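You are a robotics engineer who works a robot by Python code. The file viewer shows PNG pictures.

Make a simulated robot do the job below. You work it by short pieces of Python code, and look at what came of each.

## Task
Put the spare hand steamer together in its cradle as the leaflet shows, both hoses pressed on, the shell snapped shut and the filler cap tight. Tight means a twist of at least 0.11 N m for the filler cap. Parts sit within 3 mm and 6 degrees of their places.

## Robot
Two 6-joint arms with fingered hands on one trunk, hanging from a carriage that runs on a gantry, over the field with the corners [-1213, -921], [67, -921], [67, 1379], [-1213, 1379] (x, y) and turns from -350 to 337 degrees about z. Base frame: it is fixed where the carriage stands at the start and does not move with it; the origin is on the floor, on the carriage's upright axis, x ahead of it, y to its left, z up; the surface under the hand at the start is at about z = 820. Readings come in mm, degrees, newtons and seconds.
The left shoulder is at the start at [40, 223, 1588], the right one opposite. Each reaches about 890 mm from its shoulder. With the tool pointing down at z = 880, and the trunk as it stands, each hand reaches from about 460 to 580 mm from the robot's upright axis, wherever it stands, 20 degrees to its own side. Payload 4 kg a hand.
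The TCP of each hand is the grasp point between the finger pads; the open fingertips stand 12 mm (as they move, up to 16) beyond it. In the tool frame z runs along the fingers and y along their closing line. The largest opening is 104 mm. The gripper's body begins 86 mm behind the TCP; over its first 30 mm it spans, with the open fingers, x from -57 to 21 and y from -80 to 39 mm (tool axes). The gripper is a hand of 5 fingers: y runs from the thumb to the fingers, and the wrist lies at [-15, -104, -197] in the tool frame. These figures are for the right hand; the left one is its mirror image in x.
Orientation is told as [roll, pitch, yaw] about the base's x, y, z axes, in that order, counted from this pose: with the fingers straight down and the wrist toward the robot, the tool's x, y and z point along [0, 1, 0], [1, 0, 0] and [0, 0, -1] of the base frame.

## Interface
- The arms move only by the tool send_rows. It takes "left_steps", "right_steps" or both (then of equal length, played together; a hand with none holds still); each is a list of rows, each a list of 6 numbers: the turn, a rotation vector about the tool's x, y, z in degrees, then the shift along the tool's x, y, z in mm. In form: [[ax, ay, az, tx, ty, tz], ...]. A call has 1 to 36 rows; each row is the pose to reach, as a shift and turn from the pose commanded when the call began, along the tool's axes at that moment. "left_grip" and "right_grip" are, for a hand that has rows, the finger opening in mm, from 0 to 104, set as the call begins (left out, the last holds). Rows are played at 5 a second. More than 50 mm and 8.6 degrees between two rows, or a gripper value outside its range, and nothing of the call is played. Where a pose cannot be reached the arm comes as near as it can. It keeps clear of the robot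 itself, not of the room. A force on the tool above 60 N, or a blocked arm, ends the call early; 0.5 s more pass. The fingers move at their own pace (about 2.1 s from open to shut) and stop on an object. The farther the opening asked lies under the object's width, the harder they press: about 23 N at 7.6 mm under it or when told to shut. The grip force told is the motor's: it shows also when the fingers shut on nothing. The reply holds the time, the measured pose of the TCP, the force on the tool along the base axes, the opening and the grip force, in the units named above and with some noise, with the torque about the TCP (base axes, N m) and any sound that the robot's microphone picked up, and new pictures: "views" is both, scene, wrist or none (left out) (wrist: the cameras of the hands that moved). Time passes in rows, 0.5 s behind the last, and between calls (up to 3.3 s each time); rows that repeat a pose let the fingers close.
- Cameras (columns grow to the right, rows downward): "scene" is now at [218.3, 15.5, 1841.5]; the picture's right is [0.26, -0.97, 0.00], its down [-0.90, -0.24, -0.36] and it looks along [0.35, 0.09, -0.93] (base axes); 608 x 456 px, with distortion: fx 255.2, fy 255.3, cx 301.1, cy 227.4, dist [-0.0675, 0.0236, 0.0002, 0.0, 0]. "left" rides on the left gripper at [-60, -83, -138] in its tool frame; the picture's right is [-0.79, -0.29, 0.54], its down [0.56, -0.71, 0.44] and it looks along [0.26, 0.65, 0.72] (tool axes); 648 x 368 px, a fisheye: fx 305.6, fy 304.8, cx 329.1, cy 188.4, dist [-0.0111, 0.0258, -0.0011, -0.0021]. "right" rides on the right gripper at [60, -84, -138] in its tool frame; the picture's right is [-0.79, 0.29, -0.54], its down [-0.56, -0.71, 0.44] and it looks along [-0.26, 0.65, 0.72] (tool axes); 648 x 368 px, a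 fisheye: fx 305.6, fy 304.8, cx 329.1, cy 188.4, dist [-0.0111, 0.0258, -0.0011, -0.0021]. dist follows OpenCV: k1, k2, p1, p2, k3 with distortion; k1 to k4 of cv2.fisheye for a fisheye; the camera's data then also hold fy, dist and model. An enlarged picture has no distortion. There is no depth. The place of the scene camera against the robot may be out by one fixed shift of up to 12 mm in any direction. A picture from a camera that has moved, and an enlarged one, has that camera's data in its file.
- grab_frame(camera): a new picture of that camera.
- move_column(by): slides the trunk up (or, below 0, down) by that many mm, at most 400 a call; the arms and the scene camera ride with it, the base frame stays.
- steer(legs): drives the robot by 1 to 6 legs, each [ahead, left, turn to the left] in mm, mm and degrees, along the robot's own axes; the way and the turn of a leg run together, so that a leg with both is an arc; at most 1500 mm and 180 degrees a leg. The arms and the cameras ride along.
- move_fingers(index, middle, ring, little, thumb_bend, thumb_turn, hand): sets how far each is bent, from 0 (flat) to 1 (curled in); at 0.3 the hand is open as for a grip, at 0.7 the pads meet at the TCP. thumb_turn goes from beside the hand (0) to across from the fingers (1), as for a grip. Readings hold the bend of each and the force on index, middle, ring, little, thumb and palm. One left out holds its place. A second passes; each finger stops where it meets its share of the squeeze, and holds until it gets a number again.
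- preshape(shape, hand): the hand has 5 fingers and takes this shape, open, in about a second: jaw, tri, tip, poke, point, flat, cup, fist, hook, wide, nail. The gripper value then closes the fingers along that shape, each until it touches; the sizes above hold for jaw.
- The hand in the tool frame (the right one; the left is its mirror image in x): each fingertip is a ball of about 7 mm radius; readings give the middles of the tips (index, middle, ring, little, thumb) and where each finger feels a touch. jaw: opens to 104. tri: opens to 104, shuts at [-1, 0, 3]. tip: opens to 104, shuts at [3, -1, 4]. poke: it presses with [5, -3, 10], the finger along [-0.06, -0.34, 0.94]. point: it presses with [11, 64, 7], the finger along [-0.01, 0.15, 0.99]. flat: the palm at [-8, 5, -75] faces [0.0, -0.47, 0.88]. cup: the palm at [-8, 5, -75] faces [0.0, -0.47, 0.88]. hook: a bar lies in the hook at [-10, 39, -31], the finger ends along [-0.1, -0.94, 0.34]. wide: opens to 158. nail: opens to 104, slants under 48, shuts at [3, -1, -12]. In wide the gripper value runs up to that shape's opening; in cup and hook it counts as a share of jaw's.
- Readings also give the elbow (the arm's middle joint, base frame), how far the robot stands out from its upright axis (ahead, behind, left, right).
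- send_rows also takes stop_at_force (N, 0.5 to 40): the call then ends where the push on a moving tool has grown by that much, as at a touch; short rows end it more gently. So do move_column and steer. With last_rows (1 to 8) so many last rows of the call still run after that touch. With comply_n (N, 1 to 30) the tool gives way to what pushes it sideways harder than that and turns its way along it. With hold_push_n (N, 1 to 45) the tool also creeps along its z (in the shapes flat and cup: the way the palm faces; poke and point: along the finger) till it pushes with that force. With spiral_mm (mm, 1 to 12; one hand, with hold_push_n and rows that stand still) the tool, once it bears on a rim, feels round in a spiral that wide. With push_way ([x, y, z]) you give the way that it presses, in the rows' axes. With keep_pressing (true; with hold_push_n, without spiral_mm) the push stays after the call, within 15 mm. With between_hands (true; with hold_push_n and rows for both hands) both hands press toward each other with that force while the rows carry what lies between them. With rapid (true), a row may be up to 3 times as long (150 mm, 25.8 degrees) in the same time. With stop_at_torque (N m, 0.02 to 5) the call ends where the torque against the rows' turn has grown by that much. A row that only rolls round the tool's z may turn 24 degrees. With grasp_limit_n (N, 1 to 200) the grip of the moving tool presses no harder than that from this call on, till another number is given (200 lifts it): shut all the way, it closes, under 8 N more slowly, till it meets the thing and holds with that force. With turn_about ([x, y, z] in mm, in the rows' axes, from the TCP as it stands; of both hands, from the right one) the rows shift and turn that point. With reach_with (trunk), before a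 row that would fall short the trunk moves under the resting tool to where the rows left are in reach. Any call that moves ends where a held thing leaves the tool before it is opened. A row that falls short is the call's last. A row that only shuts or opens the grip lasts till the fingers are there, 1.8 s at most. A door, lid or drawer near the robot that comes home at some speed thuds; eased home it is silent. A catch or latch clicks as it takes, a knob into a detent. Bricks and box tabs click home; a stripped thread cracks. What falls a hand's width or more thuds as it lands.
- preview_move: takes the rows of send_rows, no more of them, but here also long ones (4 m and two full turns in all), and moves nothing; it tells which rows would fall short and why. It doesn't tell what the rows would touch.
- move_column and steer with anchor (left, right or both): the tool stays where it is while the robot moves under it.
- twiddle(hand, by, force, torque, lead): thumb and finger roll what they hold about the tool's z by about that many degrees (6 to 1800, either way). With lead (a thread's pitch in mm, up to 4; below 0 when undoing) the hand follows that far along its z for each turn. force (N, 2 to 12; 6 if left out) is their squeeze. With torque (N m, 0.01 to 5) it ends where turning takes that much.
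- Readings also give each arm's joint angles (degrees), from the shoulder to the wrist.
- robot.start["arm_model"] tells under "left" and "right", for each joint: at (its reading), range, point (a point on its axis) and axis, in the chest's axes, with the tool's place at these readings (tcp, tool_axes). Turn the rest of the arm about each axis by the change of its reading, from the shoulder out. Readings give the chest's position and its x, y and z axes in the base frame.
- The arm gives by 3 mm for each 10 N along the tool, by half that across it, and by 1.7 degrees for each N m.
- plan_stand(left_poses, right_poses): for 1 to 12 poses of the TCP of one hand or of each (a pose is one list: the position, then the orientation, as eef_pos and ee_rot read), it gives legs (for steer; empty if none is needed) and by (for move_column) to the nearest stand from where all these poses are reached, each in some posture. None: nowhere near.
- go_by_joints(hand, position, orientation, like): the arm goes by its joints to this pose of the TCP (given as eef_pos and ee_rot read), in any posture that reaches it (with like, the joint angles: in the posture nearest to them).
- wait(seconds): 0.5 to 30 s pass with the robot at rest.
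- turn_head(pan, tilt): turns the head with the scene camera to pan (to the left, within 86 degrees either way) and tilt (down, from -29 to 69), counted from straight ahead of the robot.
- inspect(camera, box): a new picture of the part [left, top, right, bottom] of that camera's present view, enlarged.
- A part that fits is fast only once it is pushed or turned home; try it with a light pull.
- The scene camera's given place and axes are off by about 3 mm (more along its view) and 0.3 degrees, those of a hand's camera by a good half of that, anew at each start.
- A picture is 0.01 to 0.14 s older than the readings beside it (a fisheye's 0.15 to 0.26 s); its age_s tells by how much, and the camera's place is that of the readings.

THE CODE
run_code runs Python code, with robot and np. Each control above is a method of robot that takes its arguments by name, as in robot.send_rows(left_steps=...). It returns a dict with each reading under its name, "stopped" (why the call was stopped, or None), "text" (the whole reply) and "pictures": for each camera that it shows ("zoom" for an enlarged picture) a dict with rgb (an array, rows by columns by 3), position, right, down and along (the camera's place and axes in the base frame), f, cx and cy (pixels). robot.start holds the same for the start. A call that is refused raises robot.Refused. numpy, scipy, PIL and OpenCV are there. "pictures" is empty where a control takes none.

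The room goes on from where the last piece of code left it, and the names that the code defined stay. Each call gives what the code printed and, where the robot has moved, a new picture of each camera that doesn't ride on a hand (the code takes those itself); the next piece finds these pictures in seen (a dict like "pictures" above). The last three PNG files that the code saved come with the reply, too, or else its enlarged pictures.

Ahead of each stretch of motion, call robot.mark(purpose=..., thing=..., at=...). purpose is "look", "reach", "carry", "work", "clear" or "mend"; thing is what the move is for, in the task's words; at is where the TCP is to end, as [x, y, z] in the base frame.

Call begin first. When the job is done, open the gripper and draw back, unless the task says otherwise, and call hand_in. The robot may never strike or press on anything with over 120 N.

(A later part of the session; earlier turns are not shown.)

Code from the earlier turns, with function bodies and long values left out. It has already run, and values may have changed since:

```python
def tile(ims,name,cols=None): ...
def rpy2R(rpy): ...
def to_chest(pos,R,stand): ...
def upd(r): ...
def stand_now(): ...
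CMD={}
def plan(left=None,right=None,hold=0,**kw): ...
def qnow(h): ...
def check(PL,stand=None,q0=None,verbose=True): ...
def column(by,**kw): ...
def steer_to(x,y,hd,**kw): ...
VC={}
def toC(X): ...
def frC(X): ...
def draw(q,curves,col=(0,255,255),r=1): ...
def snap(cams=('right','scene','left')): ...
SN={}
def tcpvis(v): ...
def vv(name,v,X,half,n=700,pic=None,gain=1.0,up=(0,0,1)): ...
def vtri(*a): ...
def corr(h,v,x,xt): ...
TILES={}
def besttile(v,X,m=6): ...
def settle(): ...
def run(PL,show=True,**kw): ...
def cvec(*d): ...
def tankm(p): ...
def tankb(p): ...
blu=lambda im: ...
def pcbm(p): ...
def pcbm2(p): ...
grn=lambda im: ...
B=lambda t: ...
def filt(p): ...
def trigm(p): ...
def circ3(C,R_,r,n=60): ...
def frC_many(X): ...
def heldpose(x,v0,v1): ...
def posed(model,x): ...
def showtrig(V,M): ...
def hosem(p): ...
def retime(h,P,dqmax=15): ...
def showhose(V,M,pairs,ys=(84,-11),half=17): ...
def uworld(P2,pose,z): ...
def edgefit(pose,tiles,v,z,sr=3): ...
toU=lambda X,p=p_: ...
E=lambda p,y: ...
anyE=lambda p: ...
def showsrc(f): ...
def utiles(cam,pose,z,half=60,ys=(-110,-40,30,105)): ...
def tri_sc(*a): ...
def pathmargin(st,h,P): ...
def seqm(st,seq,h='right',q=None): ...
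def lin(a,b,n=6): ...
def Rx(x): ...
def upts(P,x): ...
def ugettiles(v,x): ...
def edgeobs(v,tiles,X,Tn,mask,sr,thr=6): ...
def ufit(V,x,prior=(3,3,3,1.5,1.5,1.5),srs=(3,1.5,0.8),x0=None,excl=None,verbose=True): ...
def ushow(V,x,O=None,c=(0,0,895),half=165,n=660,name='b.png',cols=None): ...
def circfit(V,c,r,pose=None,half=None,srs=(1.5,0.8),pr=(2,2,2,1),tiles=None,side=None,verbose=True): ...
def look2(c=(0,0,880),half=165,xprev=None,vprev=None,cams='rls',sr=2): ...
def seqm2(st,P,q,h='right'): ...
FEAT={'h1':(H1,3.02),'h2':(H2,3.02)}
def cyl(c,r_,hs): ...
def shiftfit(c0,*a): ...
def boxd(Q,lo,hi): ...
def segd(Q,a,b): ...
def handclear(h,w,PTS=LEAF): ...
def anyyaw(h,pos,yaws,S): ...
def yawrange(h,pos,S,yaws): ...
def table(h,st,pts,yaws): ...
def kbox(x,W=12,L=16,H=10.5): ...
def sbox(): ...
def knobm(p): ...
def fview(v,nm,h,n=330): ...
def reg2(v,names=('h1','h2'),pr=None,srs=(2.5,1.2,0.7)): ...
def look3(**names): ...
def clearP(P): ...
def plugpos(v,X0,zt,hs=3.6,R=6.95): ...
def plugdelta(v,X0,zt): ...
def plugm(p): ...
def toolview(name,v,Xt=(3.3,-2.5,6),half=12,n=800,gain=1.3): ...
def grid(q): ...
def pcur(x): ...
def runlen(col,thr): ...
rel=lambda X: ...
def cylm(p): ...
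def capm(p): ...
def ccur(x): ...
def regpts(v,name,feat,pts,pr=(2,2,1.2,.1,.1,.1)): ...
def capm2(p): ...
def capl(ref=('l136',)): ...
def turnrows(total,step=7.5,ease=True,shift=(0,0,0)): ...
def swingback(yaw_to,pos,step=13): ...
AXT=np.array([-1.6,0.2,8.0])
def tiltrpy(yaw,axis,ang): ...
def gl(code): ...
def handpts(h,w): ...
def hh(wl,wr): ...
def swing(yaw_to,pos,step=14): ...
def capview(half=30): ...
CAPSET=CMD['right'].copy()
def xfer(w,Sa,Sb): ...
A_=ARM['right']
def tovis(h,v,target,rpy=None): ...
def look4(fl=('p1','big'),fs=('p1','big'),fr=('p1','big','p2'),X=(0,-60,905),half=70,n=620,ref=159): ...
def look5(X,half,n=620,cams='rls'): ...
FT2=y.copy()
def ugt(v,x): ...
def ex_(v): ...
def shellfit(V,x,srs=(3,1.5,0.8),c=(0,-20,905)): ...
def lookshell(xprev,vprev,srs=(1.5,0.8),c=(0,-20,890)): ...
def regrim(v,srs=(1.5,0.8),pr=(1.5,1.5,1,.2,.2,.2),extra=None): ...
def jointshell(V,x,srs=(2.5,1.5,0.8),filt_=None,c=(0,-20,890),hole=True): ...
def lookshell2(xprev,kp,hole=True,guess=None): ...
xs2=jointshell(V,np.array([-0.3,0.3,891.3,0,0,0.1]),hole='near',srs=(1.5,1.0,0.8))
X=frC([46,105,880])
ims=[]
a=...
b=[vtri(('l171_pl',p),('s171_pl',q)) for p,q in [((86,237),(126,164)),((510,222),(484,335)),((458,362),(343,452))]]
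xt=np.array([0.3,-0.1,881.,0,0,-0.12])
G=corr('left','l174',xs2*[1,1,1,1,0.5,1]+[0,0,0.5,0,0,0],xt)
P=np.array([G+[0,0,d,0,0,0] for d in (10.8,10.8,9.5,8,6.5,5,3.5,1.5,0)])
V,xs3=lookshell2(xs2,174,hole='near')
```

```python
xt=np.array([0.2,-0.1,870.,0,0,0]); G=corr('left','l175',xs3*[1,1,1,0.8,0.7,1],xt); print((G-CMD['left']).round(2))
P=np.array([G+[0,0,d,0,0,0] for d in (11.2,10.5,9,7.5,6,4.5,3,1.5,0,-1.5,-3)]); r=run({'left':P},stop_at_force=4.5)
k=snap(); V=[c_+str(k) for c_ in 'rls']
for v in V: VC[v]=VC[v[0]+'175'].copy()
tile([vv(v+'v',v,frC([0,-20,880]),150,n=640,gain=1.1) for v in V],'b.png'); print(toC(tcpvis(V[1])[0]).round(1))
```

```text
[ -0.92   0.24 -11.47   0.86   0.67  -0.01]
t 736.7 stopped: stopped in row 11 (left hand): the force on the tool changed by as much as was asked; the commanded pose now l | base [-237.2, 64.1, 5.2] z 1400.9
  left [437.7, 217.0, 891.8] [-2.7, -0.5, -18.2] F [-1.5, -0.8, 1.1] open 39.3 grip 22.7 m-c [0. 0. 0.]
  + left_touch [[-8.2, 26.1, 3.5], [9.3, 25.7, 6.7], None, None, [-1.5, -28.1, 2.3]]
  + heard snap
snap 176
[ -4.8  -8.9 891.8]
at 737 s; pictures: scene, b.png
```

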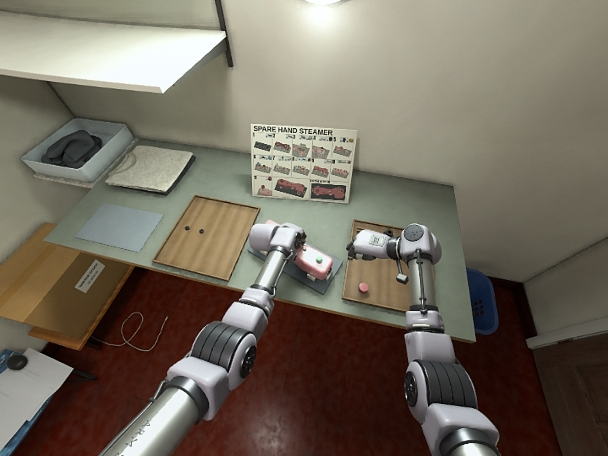

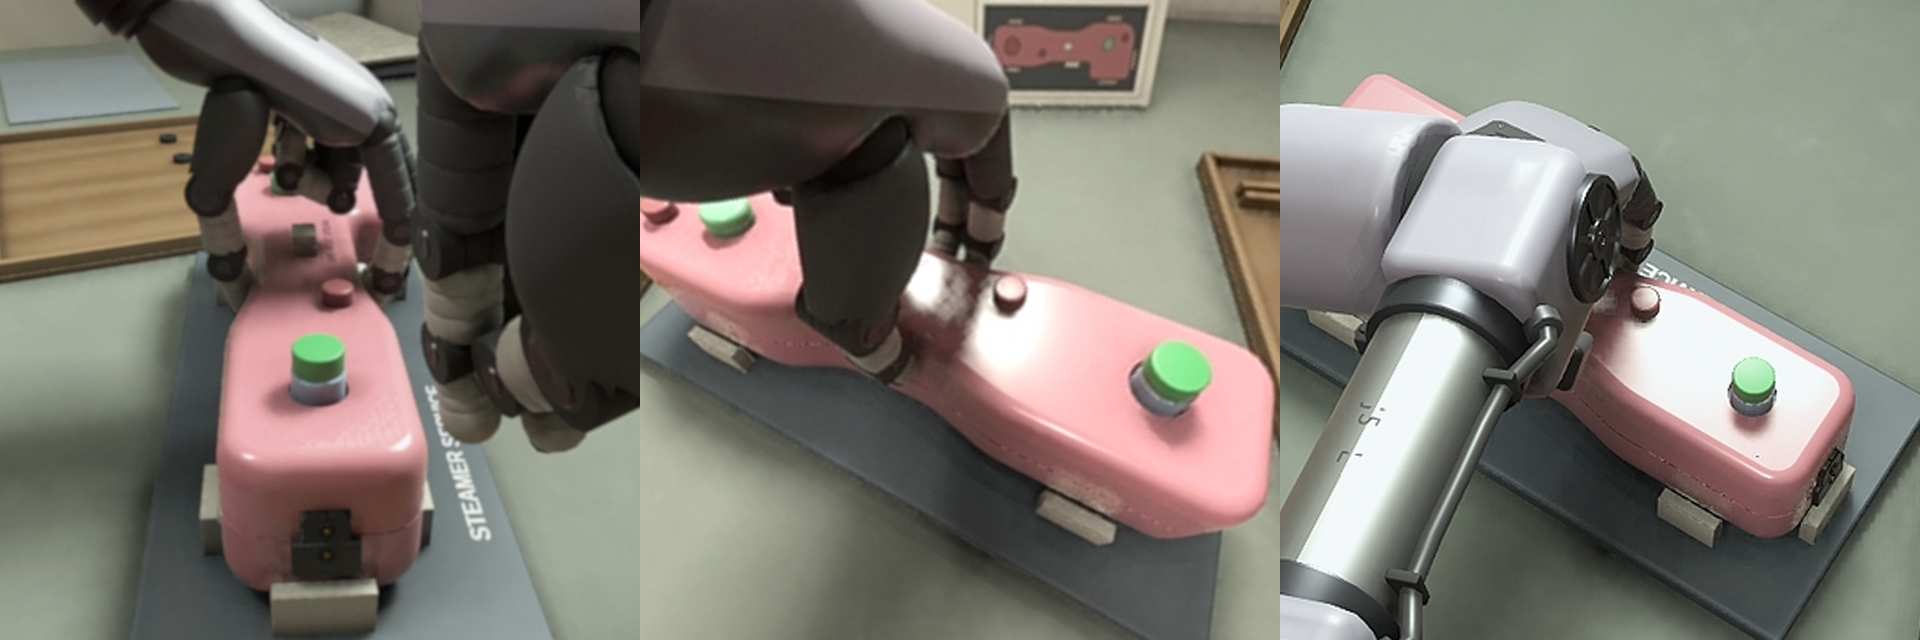

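```python
T=CMD['left'].copy(); robot.mark(purpose='clear',thing='upper shell',at=[float(x) for x in T[:3]+[0,0,72]])
P=np.array([T+[0,0,d,0,0,0] for d in (0,0,0,1,8,22,42,60,72)]); check({'left':P})
r=run({'left':P},left_grip=74)
SC=np.array([-186.9,177.9,40,1509.4]); Sn=stand_now(); w=CMD['right']
for nm,seq in (('steer first',[np.r_[Sn[:3]+(SC[:3]-Sn[:3])*u,Sn[3]] for u in np.linspace(0,1,6)]+[np.r_[SC[:3],z] for z in (1440,1475,1509)]),):
    q=qnow('right')
    for s_ in seq:
        p,R=to_chest(w[:3],rpy2R(w[3:]),s_); q,e=A_.ik(p,R,q); print(s_.round(0),q.round(0),A_.margin(q).round(0),round(e,1))
k=snap(); V=[c_+str(k) for c_ in 'rls']
for v in V: VC[v]=VC[v[0]+'175'].copy()
tile([vv(v+'v',v,frC([0,-10,885]),150,n=640,gain=1.1) for v in V],'b.png')
```

```text
left rows 9 margins [107.   9.  16. 158.  31. 152.] err 0.0 maxdq 5 qend [ 41. -13.  55.   3. -61. -18.] elbow [  30.  231. 1168.] wrist [ 344.  273. 1159.]
t 740.1 stopped:  | base [-237.2, 64.1, 5.2] z 1400.9
  left [436.0, 217.1, 963.3] [-2.7, -0.2, -18.4] F [-0.3, 0.0, -0.7] open 74.4 grip 0.1 m-c [-1.7  0.1 -0.5]
[-238.   62.    5. 1401.] [ 41.  -1.  56.  54. -79. -78.] [107.  22.  36. 110.  36.  94.] 0.0
[-228.   85.   12. 1401.] [ 31.  10.  72.  61. -80. -71.] [ 97.  33.  52. 103.  35. 101.] 0.0
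[-218.  108.   19. 1401.] [ 20.  24.  83.  72. -75. -65.] [ 86.  47.  61.  92.  40. 107.] 0.0
[-207.  131.   26. 1401.] [  6.  40.  91.  86. -63. -63.] [ 72.  63.  53.  78.  48. 109.] 0.0
[-197.  155.   33. 1401.] [-13.  61.  96. 110. -43. -69.] [ 53.  84.  48.  54.  28. 103.] 0.0
[-187.  178.   40. 1401.] [ -41.   87.   87.  164.  -34. -118.] [25. 60. 57.  0. 19. 54.] 64.7
[-187.  178.   40. 1440.] [ -30.   72.   87.  149.  -35. -101.] [36. 75. 57. 15. 20. 71.] 0.0
[-187.  178.   40. 1475.] [-24.  63.  83. 136. -39. -97.] [42. 84. 61. 28. 24. 75.] 0.0
[-187.  178.   40. 1509.] [-18.  55.  76. 128. -44. -97.] [48. 78. 56. 36. 29. 75.] 0.0
snap 177
at 740 s; pictures: scene, b.png
```

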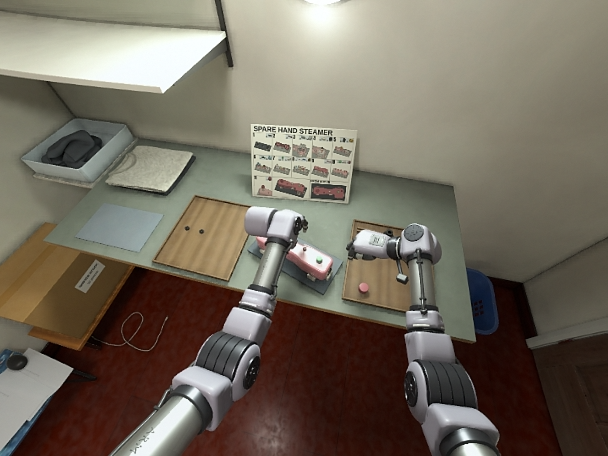

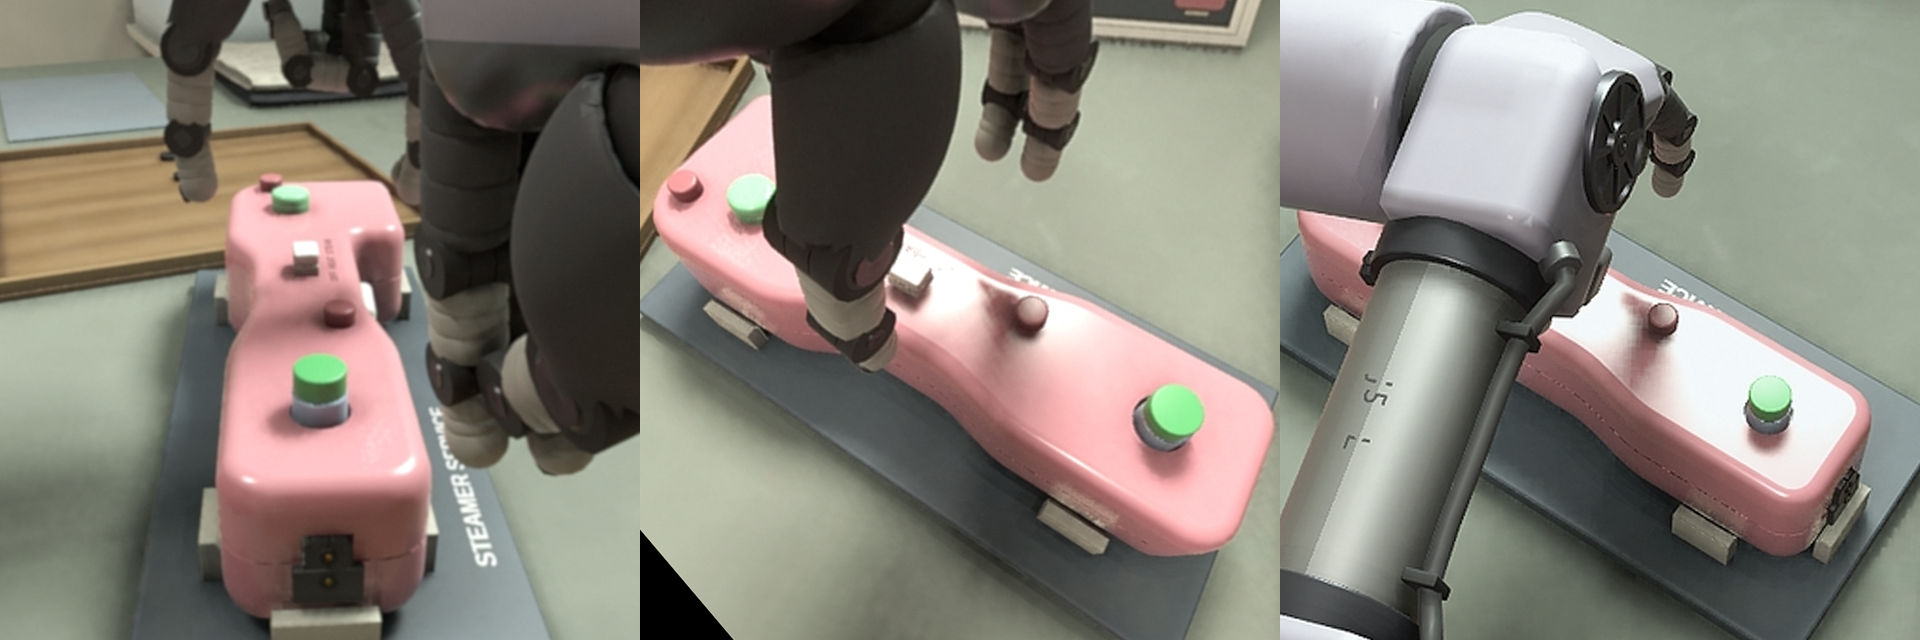

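```python
FEAT_OLD={k_:(v_[0].copy(),v_[1]) for k_,v_ in FEAT.items()}
for k_ in FEAT: FEAT[k_]=(FEAT[k_][0]+[0,1.15,0],FEAT[k_][1])
y,_=circfit(['r177','s177'],FEAT['big'][0],11.13,side=1,pr=(2,2,0.3,0.1)); print(FEAT['big'])
y,_=circfit(['r177','s177'],FEAT['p1'][0],6.9,side=1,pr=(2,2,0.3,0.1)); print(FEAT['p1'])
y,_=circfit(['r177','s177'],FT2[:3],9.19,pr=(2,2,1,0.2))
Sn=stand_now(); GR=np.r_[CAPSET[:2],945,0,0,100.]; GL=xfer(np.array([182.7,599.6,1071.7,-28,3.8,-7.9]),SC,Sn)
PL=plan(right=[GR],left=[GL],vl=26,va=5); qq=check(PL); print(GL.round(0),[round(hh(a,b)) for a,b in zip(PL['left'],PL['right'])], PL['left'][:,2].round(0))
q=qq['right']
for s_ in [np.r_[Sn[:3]+(SC[:3]-Sn[:3])*u,Sn[3]] for u in np.linspace(0,1,6)]+[np.r_[SC[:3],z] for z in (1440,1475,1509)]:
    p,R=to_chest(GR[:3],rpy2R(GR[3:]),s_); q,e=A_.ik(p,R,q); print(s_.round(0),q.round(0),A_.margin(q).round(0),round(e,1))
```

```text
[  -6.07 -104.42  900.57   11.08] ['r177 18/18', 's177 18/19']
(array([  -6.01, -104.47,  900.36]), np.float64(11.133987484208614))
[  6.49 -40.37 900.56   6.88] ['r177 12/17', 's177 10/16']
(array([  6.53, -40.06, 900.55]), 6.9)
[  -5.78 -103.87  918.28    9.18] ['r177 25/35', 's177 33/36']
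left rows 10 margins [ 99.   9.  36. 127.  21. 143.] err 0.0 maxdq 5 qend [ 33.  -5.  71.  37. -94. -29.] elbow [  -4.  274. 1130.] wrist [ 309.  338. 1137.]
right rows 10 margins [107.  21.  31. 111.  18.  83.] err 0.0 maxdq 3 qend [ 45.  -2.  51.  36. -97. -89.] elbow [  83. -123. 1177.] wrist [ 401. -138. 1142.]
[306. 197. 963. -28.   4. -43.] [124, 123, 123, 125, 128, 133, 139, 145, 150, 152] [964. 964. 964. 964. 964. 963. 963. 963. 963. 963.]
[-238.   62.    5. 1401.] [ 45.  -2.  51.  36. -97. -89.] [111.  21.  31. 128.  18.  83.] 0.0
[-228.   85.   12. 1401.] [  34.    9.   69.   46. -102.  -83.] [100.  32.  49. 118.  13.  89.] 0.0
[-218.  108.   19. 1401.] [ 23.  23.  82.  59. -99. -76.] [ 89.  46.  62. 105.  16.  96.] 0.0
[-207.  131.   26. 1401.] [  9.  40.  91.  75. -88. -70.] [ 75.  63.  53.  89.  27. 102.] 0.0
[-197.  155.   33. 1401.] [-12.  62.  97.  96. -66. -71.] [ 54.  85.  47.  68.  49. 101.] 0.0
[-187.  178.   40. 1401.] [ -46.   94.   93.  149.  -37. -103.] [20. 53. 51. 15. 22. 69.] 45.2
[-187.  178.   40. 1440.] [-36.  78.  92. 124. -43. -90.] [30. 69. 52. 40. 28. 82.] 0.0
[-187.  178.   40. 1475.] [-27.  66.  88. 109. -52. -87.] [39. 81. 56. 55. 37. 85.] 0.0
[-187.  178.   40. 1509.] [-20.  57.  81. 102. -57. -89.] [46. 80. 61. 62. 42. 83.] 0.0
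at 740 s; pictures: 3655_zoom.png, 3656_zoom.png, 3657_zoom.png
```

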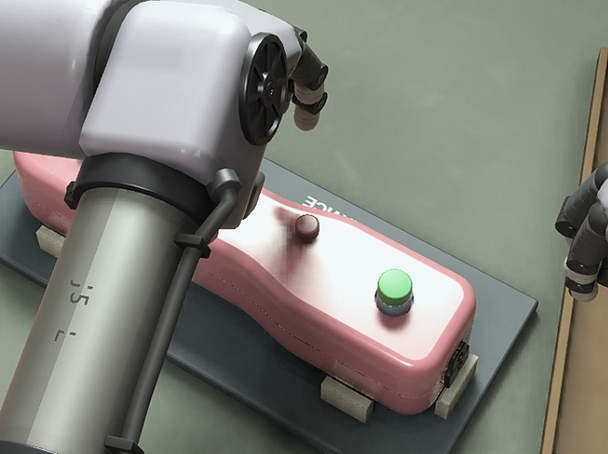

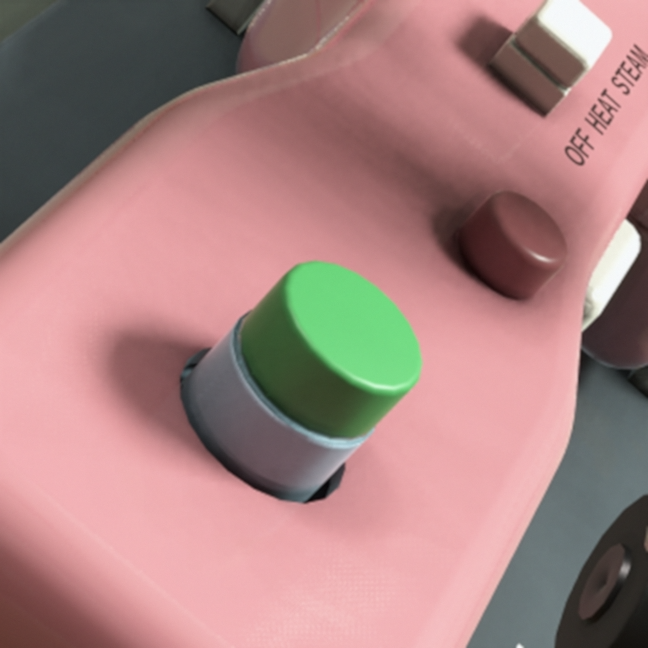

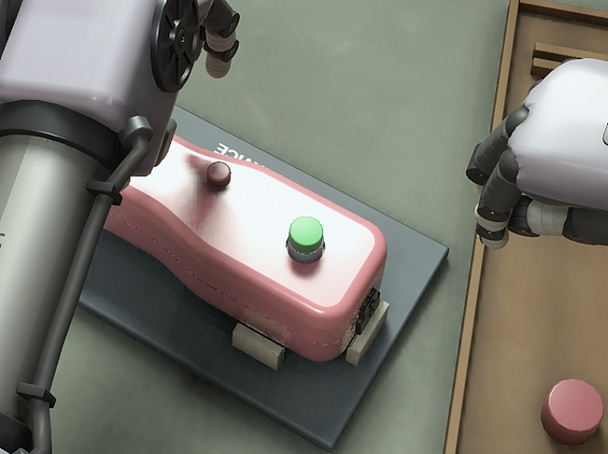

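```python
NK=np.array([-5.9,-104.1,909.1]); FEAT['ft']=(np.array([-5.8,-103.9,918.3]),9.18); FEAT['big']=(np.array([-6.05,-104.45,900.5]),11.1); FEAT['p1']=(np.array([6.5,-40.25,900.55]),6.9)
GR=np.r_[CAPSET[:2],908,0,0,100.]
PL=plan(right=[np.r_[380,-20,945,0.3*CMD['right'][3:]+0.7*GR[3:]],GR],left=[GL],vl=26,va=5); qq=check(PL); q=qq['right']; mm=[]
for s_ in [np.r_[Sn[:3]+(SC[:3]-Sn[:3])*u,Sn[3]] for u in np.linspace(0,1,11)]+[np.r_[SC[:3],z] for z in (1440,1475,1509)]:
    p,R=to_chest(GR[:3],rpy2R(GR[3:]),s_); q,e=A_.ik(p,R,q); mm.append(round(A_.margin(q).min()-e))
print(mm); assert min(mm)>8
robot.mark(purpose='reach',thing='filler cap',at=[float(x) for x in CAPSET[:3]])
r=run(PL,right_grip=46)
r=steer_to(-185.9,179.9,40,anchor='right')
r=column(1509.4-stand_now()[3],anchor='right')
r=upd(robot.turn_head(pan=-42,tilt=62)); print(r['right_fingertips'])
```

```text
left rows 10 margins [ 99.   9.  36. 127.  21. 143.] err 0.0 maxdq 5 qend [ 33.  -5.  71.  37. -94. -29.] elbow [  -4.  274. 1130.] wrist [ 309.  338. 1137.]
right rows 10 margins [107.  21.  20. 111.  24.  77.] err 0.0 maxdq 4 qend [ 47.  -2.  40.  36. -90. -95.] elbow [  92. -123. 1189.] wrist [ 401. -138. 1105.]
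[20, 21, 19, 18, 20, 23, 28, 35, 46, 42, 28, 37, 43, 46]
t 742.5 stopped:  | base [-237.2, 64.1, 5.2] z 1400.9
  left [305.7, 197.4, 964.3] [-28.2, 3.9, -43.0] F [-0.6, 0.0, -0.5] open 74.4 grip 0.1 m-c [-0.3  0.6  1.1]
  right [369.4, -36.9, 908.7] [-0.2, 0.1, 100.0] F [-0.8, 0.6, 0.9] open 44.8 grip 0.0 m-c [1.5 0.9 0.7]
t 747.8 stopped:  | base [-185.0, 175.6, 40.1] z 1399.8
  left [180.8, 600.4, 964.1] [-28.3, 3.9, -8.0] F [0.7, -0.4, 0.1] open 74.4 grip 0.2 m-c [0. 0. 0.]
  right [370.0, -36.5, 908.8] [-0.2, 0.0, 100.4] F [-0.3, 0.2, -0.2] open 44.8 grip 0.2 m-c [0. 0. 0.]
t 750.1 stopped:  | base [-185.0, 175.6, 40.1] z 1508.3
  left [181.5, 600.1, 1073.4] [-28.3, 4.1, -8.0] F [-0.3, -0.6, -0.7] open 74.4 grip 0.0 m-c [0. 0. 0.]
  right [369.3, -35.1, 907.4] [-0.1, 0.0, 100.4] F [0.1, -1.2, -0.5] open 44.8 grip 0.1 m-c [0. 0. 0.]
[[8.1, 30.7, 4.2], [-9.5, 29.8, 4.2], [-25.9, -7.5, -56.0], [-42.3, -8.9, -62.5], [0.1, -31.3, 2.8]]
at 752 s; pictures: scene
```

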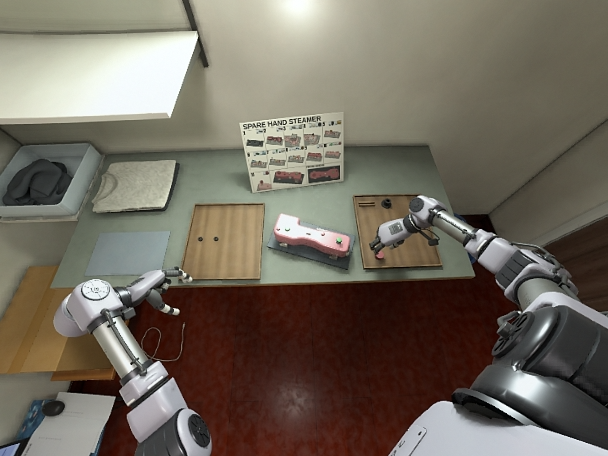

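```python
k=snap(); 
for c_ in 'ls':
    v=c_+str(k); VC[v]=VC[c_+'152'].copy(); reg2(v,['p1','p2','gc','big'],srs=(3,1.5,0.7))
v='r%d'%k; VC[v][:3]=SN[k]['meas']['right'][0]+[0,0,-0.5]-tcpvis(v)[0]
c0=CAPSET[:3]+rpy2R(CAPSET[3:])@AXT; c0[2]=824+19.2
y,_=circfit([v],toC(c0),16.1,srs=(4,2,1),pr=(3,3,0.3,0.05),side=-1); Cc=frC(y[:3]); print('cap (hand cam)',Cc.round(1),'expected',c0.round(1))
y2,_=circfit(['s%d'%k],toC(c0),16.1,srs=(4,2,1),pr=(3,3,0.3,0.05),side=-1); print('scene',frC(y2[:3]).round(1))
ims=[]
for v_ in (v,'s%d'%k):
    q=vv(v_+'v',v_,Cc-[0,0,8],34,n=560); ims.append(draw(q,cyl(y[:3],16.1,[0,-19.2])))
q=vv('l%dv'%k,'l%d'%k,frC(NK),24,n=560); ims.append(draw(q,cyl(NK,9.87,[0])+cyl(FEAT['big'][0],11.1,[0])))
tile(ims,'b.png')
```

```text
snap 178
l178 [-1.2   2.94  1.06  0.03  0.05 -0.  ] ['p1 16/16', 'p2 19/19', 'gc 17/17', 'big 18/19']
s178 [ 0.04  0.03  0.45 -0.01 -0.03  0.09] ['p1 18/18', 'p2 19/19', 'gc 17/17', 'big 15/16']
[  13.75 -270.62  843.21   16.1 ] ['r178 13/19']
cap (hand cam) [372.7 -36.6 843.2] expected [369.5 -37.4 843.2]
[  13.41 -271.6   843.21   16.1 ] ['s178 13/19']
scene [372.  -37.4 843.2]
at 752 s; pictures: b.png
```

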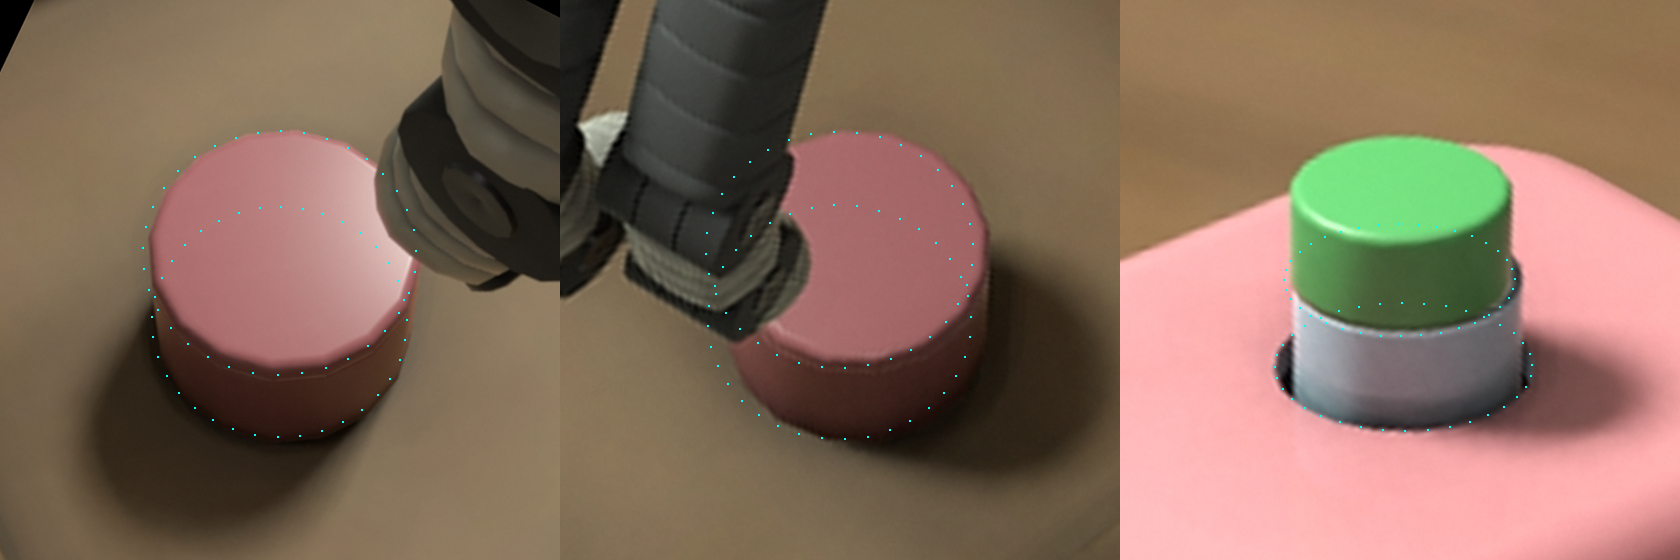

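```python
y,_=circfit(['l178','s178'],NK+[0,-0.3,0.3],9.9,side=1,srs=(0.8,0.6),pr=(1,1,1,0.3))
y3,_=circfit(['l178','s178'],FEAT['ft'][0],9.0,srs=(1,0.7),pr=(1,1,1,0.4))
ims=[]
for v_ in ('l178','s178'):
    q=vv(v_+'n',v_,frC(NK),18,n=640); ims.append(draw(q,cyl(y[:3],y[3],[0,-8.6])+cyl(y3[:3],y3[3],[0])))
tile(ims,'a.png')
G=np.array([369.8,-37.8,842.6,0,0,100.]); robot.mark(purpose='reach',thing='filler cap',at=[float(x) for x in G[:3]])
PL=plan(right=[G+[0,0,30,0,0,0],G],vl=16,blend=8); check(PL); r=run(PL)
k=snap(('right',)); v='r%d'%k; VC[v][:3]=SN[k]['meas']['right'][0]+[0,0,-0.5]-tcpvis(v)[0]
p,R=tcpvis(v); ax_=p+R@AXT; q=vv(v+'v',v,np.r_[ax_[:2],836],36,n=640); draw(q,cyl(toC(np.r_[ax_[:2],824]),16.1,[0,18.7])).save('b.png')
```

```text
[  -5.81 -104.76  909.45    9.91] ['l178 21/21', 's178 13/16']
[  -5.72 -104.28  917.91    9.21] ['l178 31/34', 's178 33/36']
right rows 7 margins [54. 63. 29. 69. 47. 64.] err 0.0 maxdq 5 qend [   1.   40.   49.   89.  -66. -108.] elbow [ 155. -115. 1245.] wrist [ 403. -138. 1040.]
t 753.5 stopped:  | base [-185.0, 175.6, 40.1] z 1508.4
  right [369.2, -36.5, 844.4] [0.1, -0.1, 99.9] F [0.3, 0.0, -0.4] open 44.8 grip 0.1 m-c [-0.6  1.3  1.8]
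snap 179
at 753 s; pictures: scene, a.png, b.png
```

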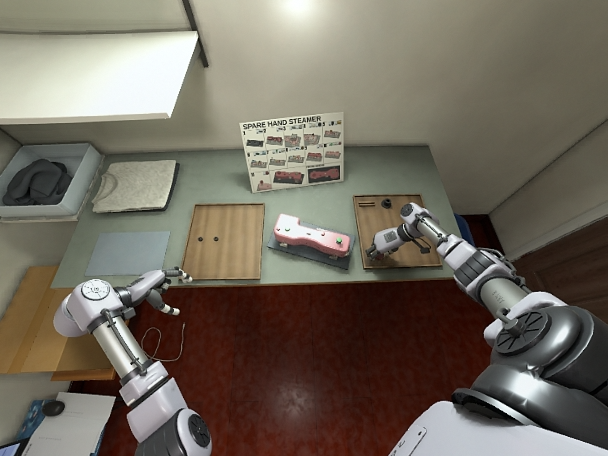

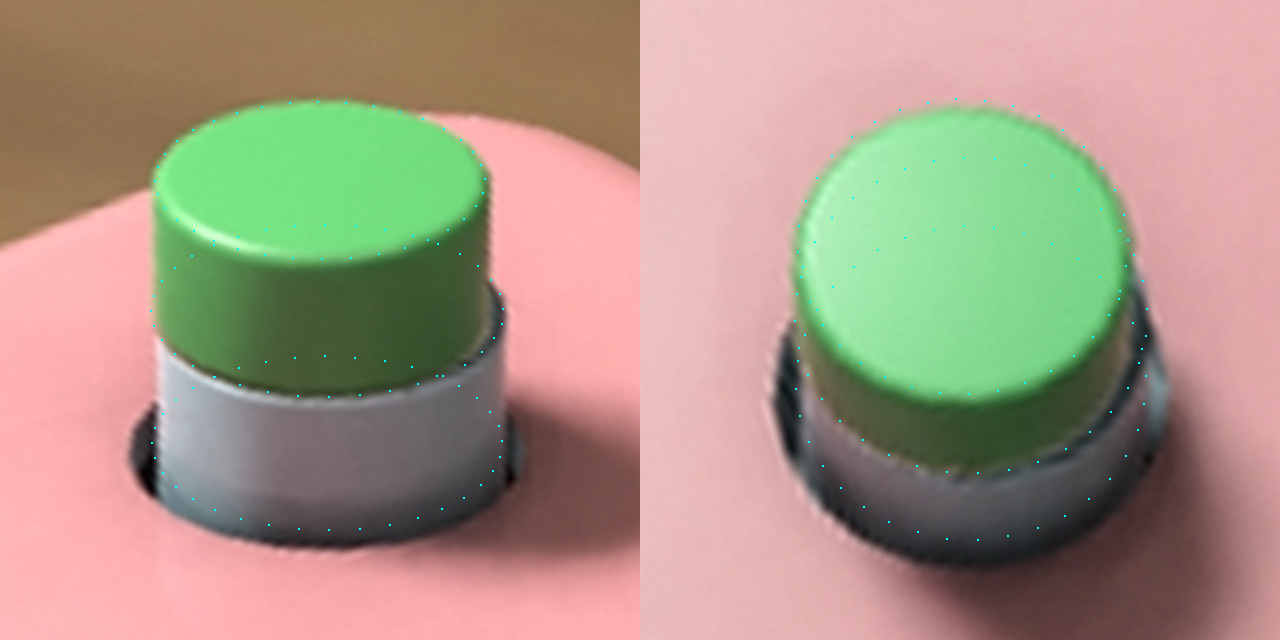

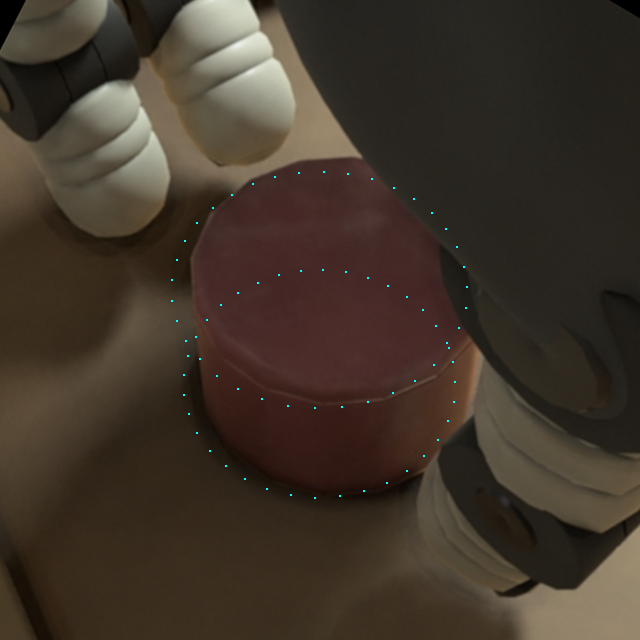

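```python
NK=np.array([-5.8,-104.8,909.4])
T=CMD['right']+[1.8,-0.7,-1.0,0,0,0]
r=run({'right':np.array([T]*6)},right_grip=0,grasp_limit_n=15); print(r['right_finger forces'],r['right_fingertips'])
k=snap(('right',)); v='r%d'%k; VC[v][:3]=SN[k]['meas']['right'][0]+[0,0,-0.5]-tcpvis(v)[0]
p,R=tcpvis(v); ax_=p+R@AXT; q=vv(v+'v',v,np.r_[ax_[:2],836],30,n=640); draw(q,cyl(toC(np.r_[ax_[:2],824]),16.1,[0,18.7])).save('b.png'); print(p.round(1))
```

```text
t 755.1 stopped:  | base [-185.0, 175.6, 40.1] z 1508.4
  right [370.6, -38.8, 841.3] [0.1, -0.1, 99.9] F [-0.6, -0.1, 0.5] open 25.3 grip 15.4 m-c [-1.  -0.3 -0.3]
  + right_mean force [-0.04, 0.1, 0.3]
  + right_touch [[4.9, 14.8, 2.6], [-9.7, 14.2, 2.7], None, None, [-1.9, -15.0, 0.9]]
[6.5, 6.9, 0.0, 0.0, 12.6, 0.0] [[6.7, 17.8, 2.9], [-10.2, 18.6, 2.4], [-25.8, -7.5, -59.5], [-42.2, -10.3, -65.5], [0.0, -20.3, 2.0]]
snap 180
[370.6 -38.8 840.8]
at 755 s; pictures: scene, b.png
```

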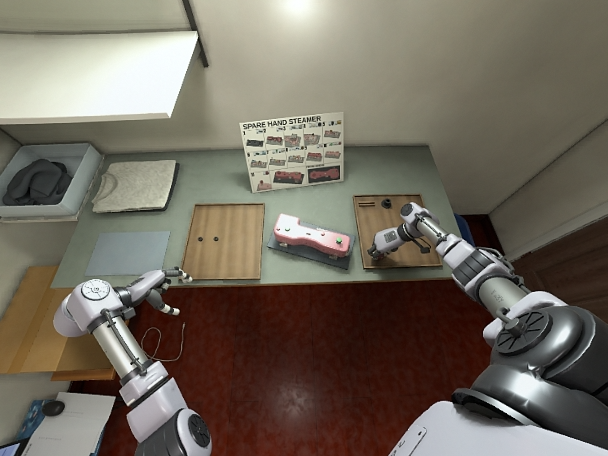

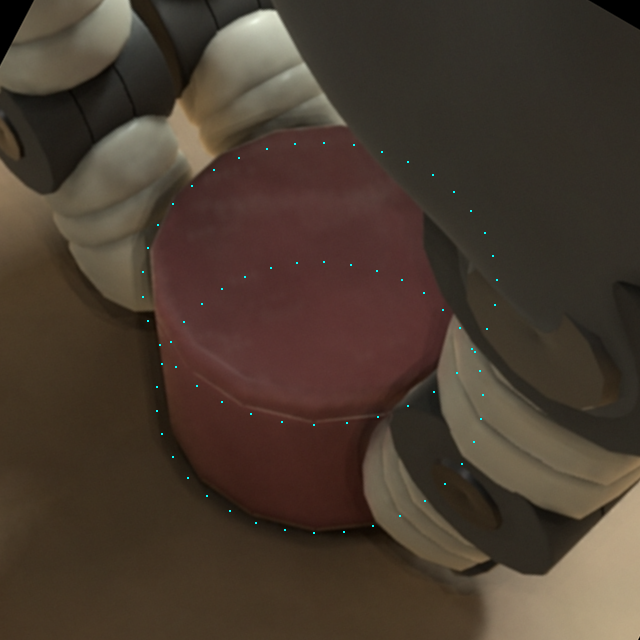

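```python
T=CMD['right'].copy(); G=np.array([405.7,124.0,940,0,0,153.])
robot.mark(purpose='carry',thing='filler cap',at=[405.7,124.,925.])
PL=plan(right=[T+[0,0,30,0,0,0],np.r_[382,15,945,0,0,116],G+[-2,-10,8,0,0,-3],G],vl=30,blend=12); check(PL); print(PL['right'][:,[0,1,2,5]].round(0)[-7:])
r=run(PL); settle()
def capfit(x0,cams='lsr',show=True):
    k=snap(); V=[]
    for c_ in 'ls':
        v=c_+str(k); VC[v]=VC[c_+'178'].copy(); V.append(v)
    v='r%d'%k; VC[v][:3]=SN[k]['meas']['right'][0]+[0,0,-0.5]-tcpvis(v)[0]; V.append(v)
    ims=[]
    for v in V:
        q=vv(v+'v',v,frC(NK+[0,0,9]),24 if v[0]!='r' else 28,n=640,gain=1.25); ims.append(draw(q,cyl(x0,16.1,[0,18.7])+cyl(NK,9.9,[0])+cyl(FEAT['big'][0],11.1,[0])))
    tile(ims,'b.png'); return k
k=capfit([NK[0],NK[1],922.])
```

```text
right rows 11 margins [60. 48. 31. 73. 11. 45.] err 0.0 maxdq 8 qend [  27.   25.   51.   51. -104. -127.] elbow [ 209.   29. 1244.] wrist [ 506.   90. 1137.]
[[382.  15. 943. 116.]
 [387.  36. 946. 123.]
 [391.  58. 946. 131.]
 [396.  79. 947. 138.]
 [401. 101. 948. 145.]
 [404. 116. 945. 151.]
 [406. 124. 940. 153.]]
t 757.8 stopped:  | base [-185.0, 175.6, 40.1] z 1508.4
  right [406.3, 123.7, 940.7] [-0.2, -0.2, 152.8] F [-0.2, 0.2, 0.1] open 24.4 grip 14.7 m-c [ 0.6 -0.3  0.7]
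  + right_touch [[5.0, 12.3, 3.4], [-8.8, 14.0, 3.9], None, None, [-1.2, -15.4, 1.9]]
snap 181
at 758 s; pictures: scene, b.png
```

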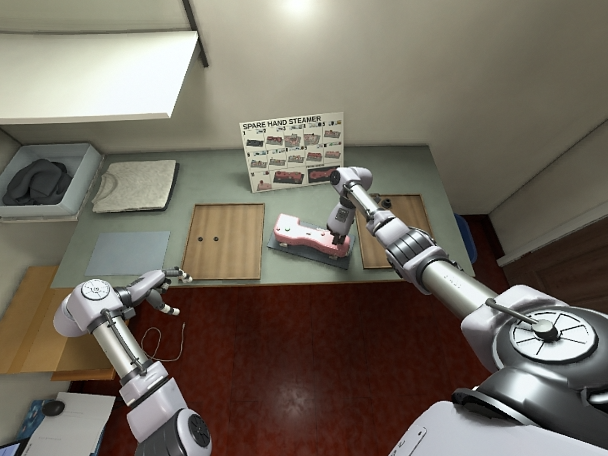

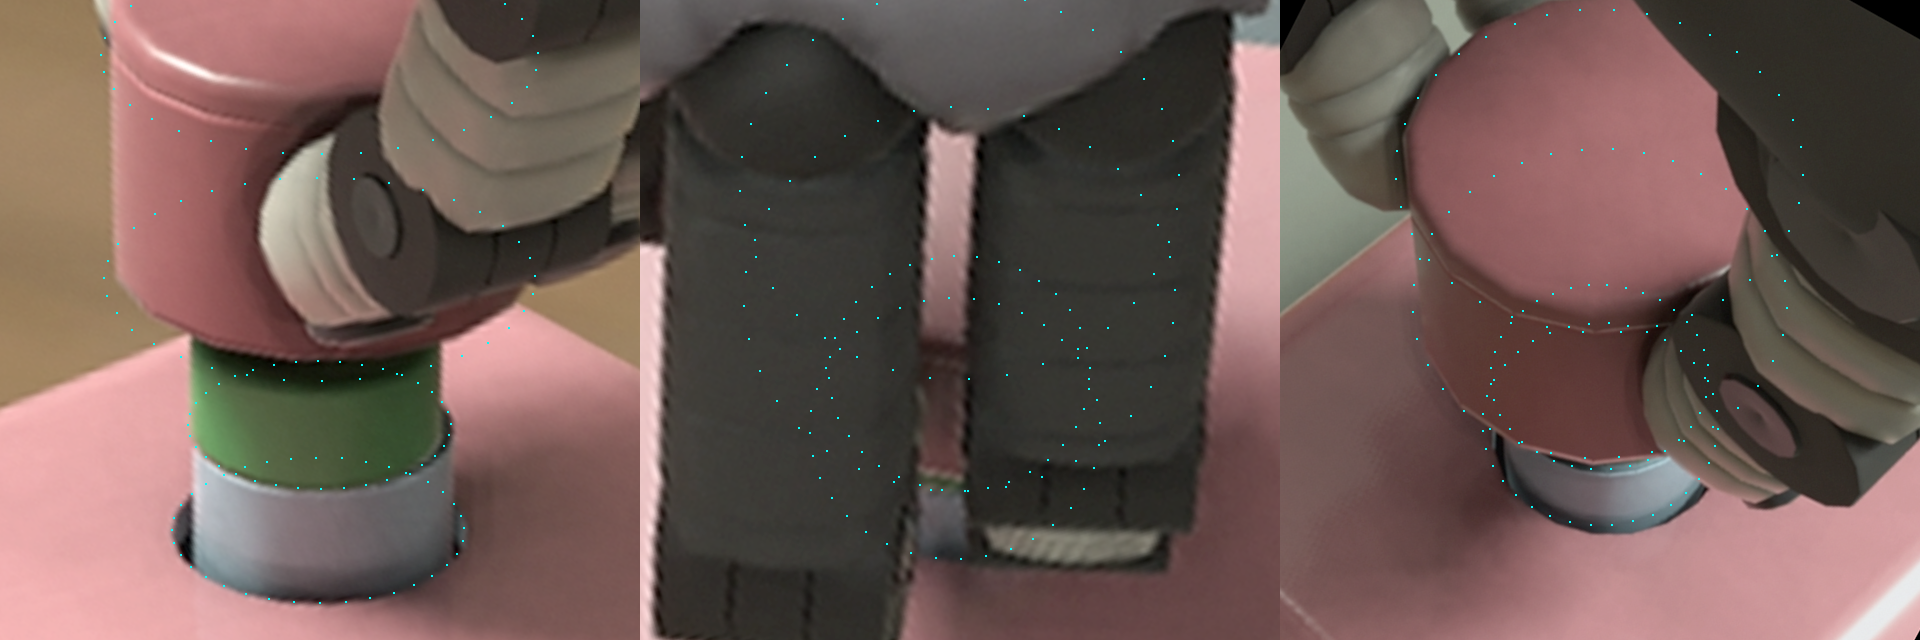

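```python
x0=np.array([NK[0],NK[1],922.]); xc=shiftfit(x0,('l181v',10,-21),('s181v',None,-18),('r181v',7,-13)); print(xc.round(2))
T=CMD['right'].copy(); G=T.copy(); G[:3]+=cvec(*(np.array([NK[0],NK[1]+0.2,911.8])-xc)); print((G-T).round(2))
n=int(np.ceil((T[2]-G[2])/2.5)); P=np.array([np.r_[G[:2],z_,G[3:]] for z_ in np.linspace(T[2],G[2],n+1)[1:]])
r=run({'right':P},stop_at_force=2.5); settle(); k=capfit([NK[0],NK[1],911.8])
```

```text
res [-0.76 -0.27  0.31 -0.58  0.17]
[  -5.65 -104.92  923.99]
[ -0.04   0.35 -12.19   0.     0.     0.  ]
t 759.6 stopped:  | base [-185.0, 175.6, 40.1] z 1508.4
  right [405.4, 124.2, 929.5] [-0.2, -0.2, 152.7] F [-0.3, 0.6, 0.3] open 24.4 grip 14.7 m-c [-0.3 -0.1  1.7]
  + right_touch [[4.7, 13.6, 2.9], [-8.7, 14.1, 3.6], None, None, [-0.8, -15.1, 2.2]]
snap 182
at 760 s; pictures: scene, b.png
```

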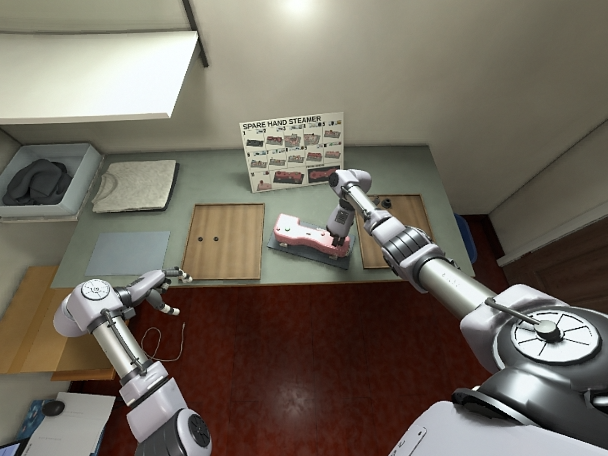

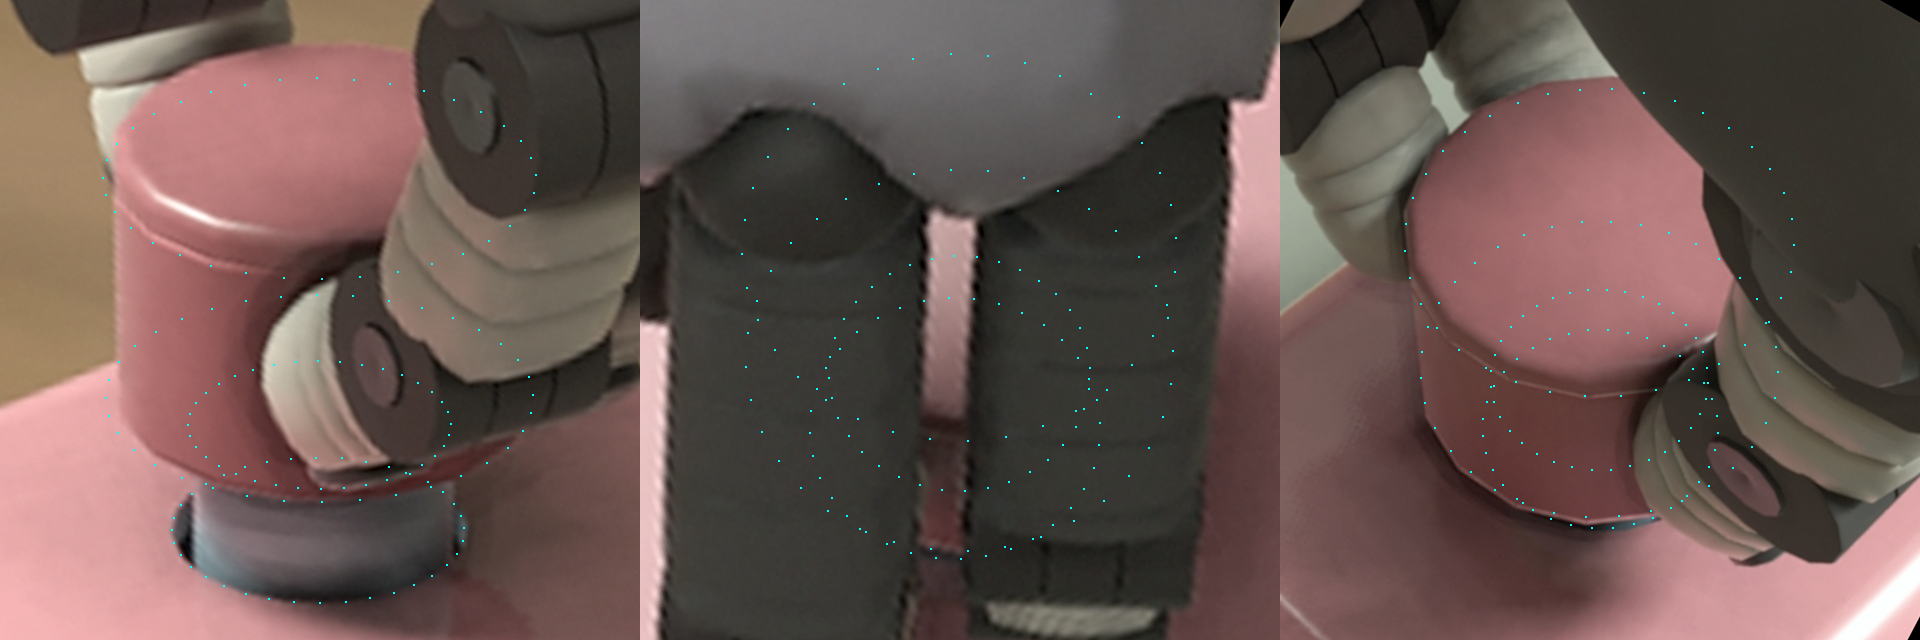

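```python
T=CMD['right']+[0.7,0.4,-0.8,0,0,0]
r=run({'right':np.array([T]*6)},hold_push_n=4); k=capfit([NK[0],NK[1],907.])
```

```text
t 761.6 stopped:  | base [-185.0, 175.6, 40.1] z 1508.4
  right [407.1, 123.5, 924.7] [-0.2, -0.3, 152.7] F [-2.5, -1.0, 3.9] open 24.8 grip 15.1 m-c [0. 0. 0.]
  + right_mean force [-1.03, -0.08, 2.9]
  + right_touch [[5.1, 14.3, 2.8], [-9.9, 13.8, 3.6], None, None, [-1.5, -15.4, 1.4]]
snap 183
at 762 s; pictures: scene, b.png
```

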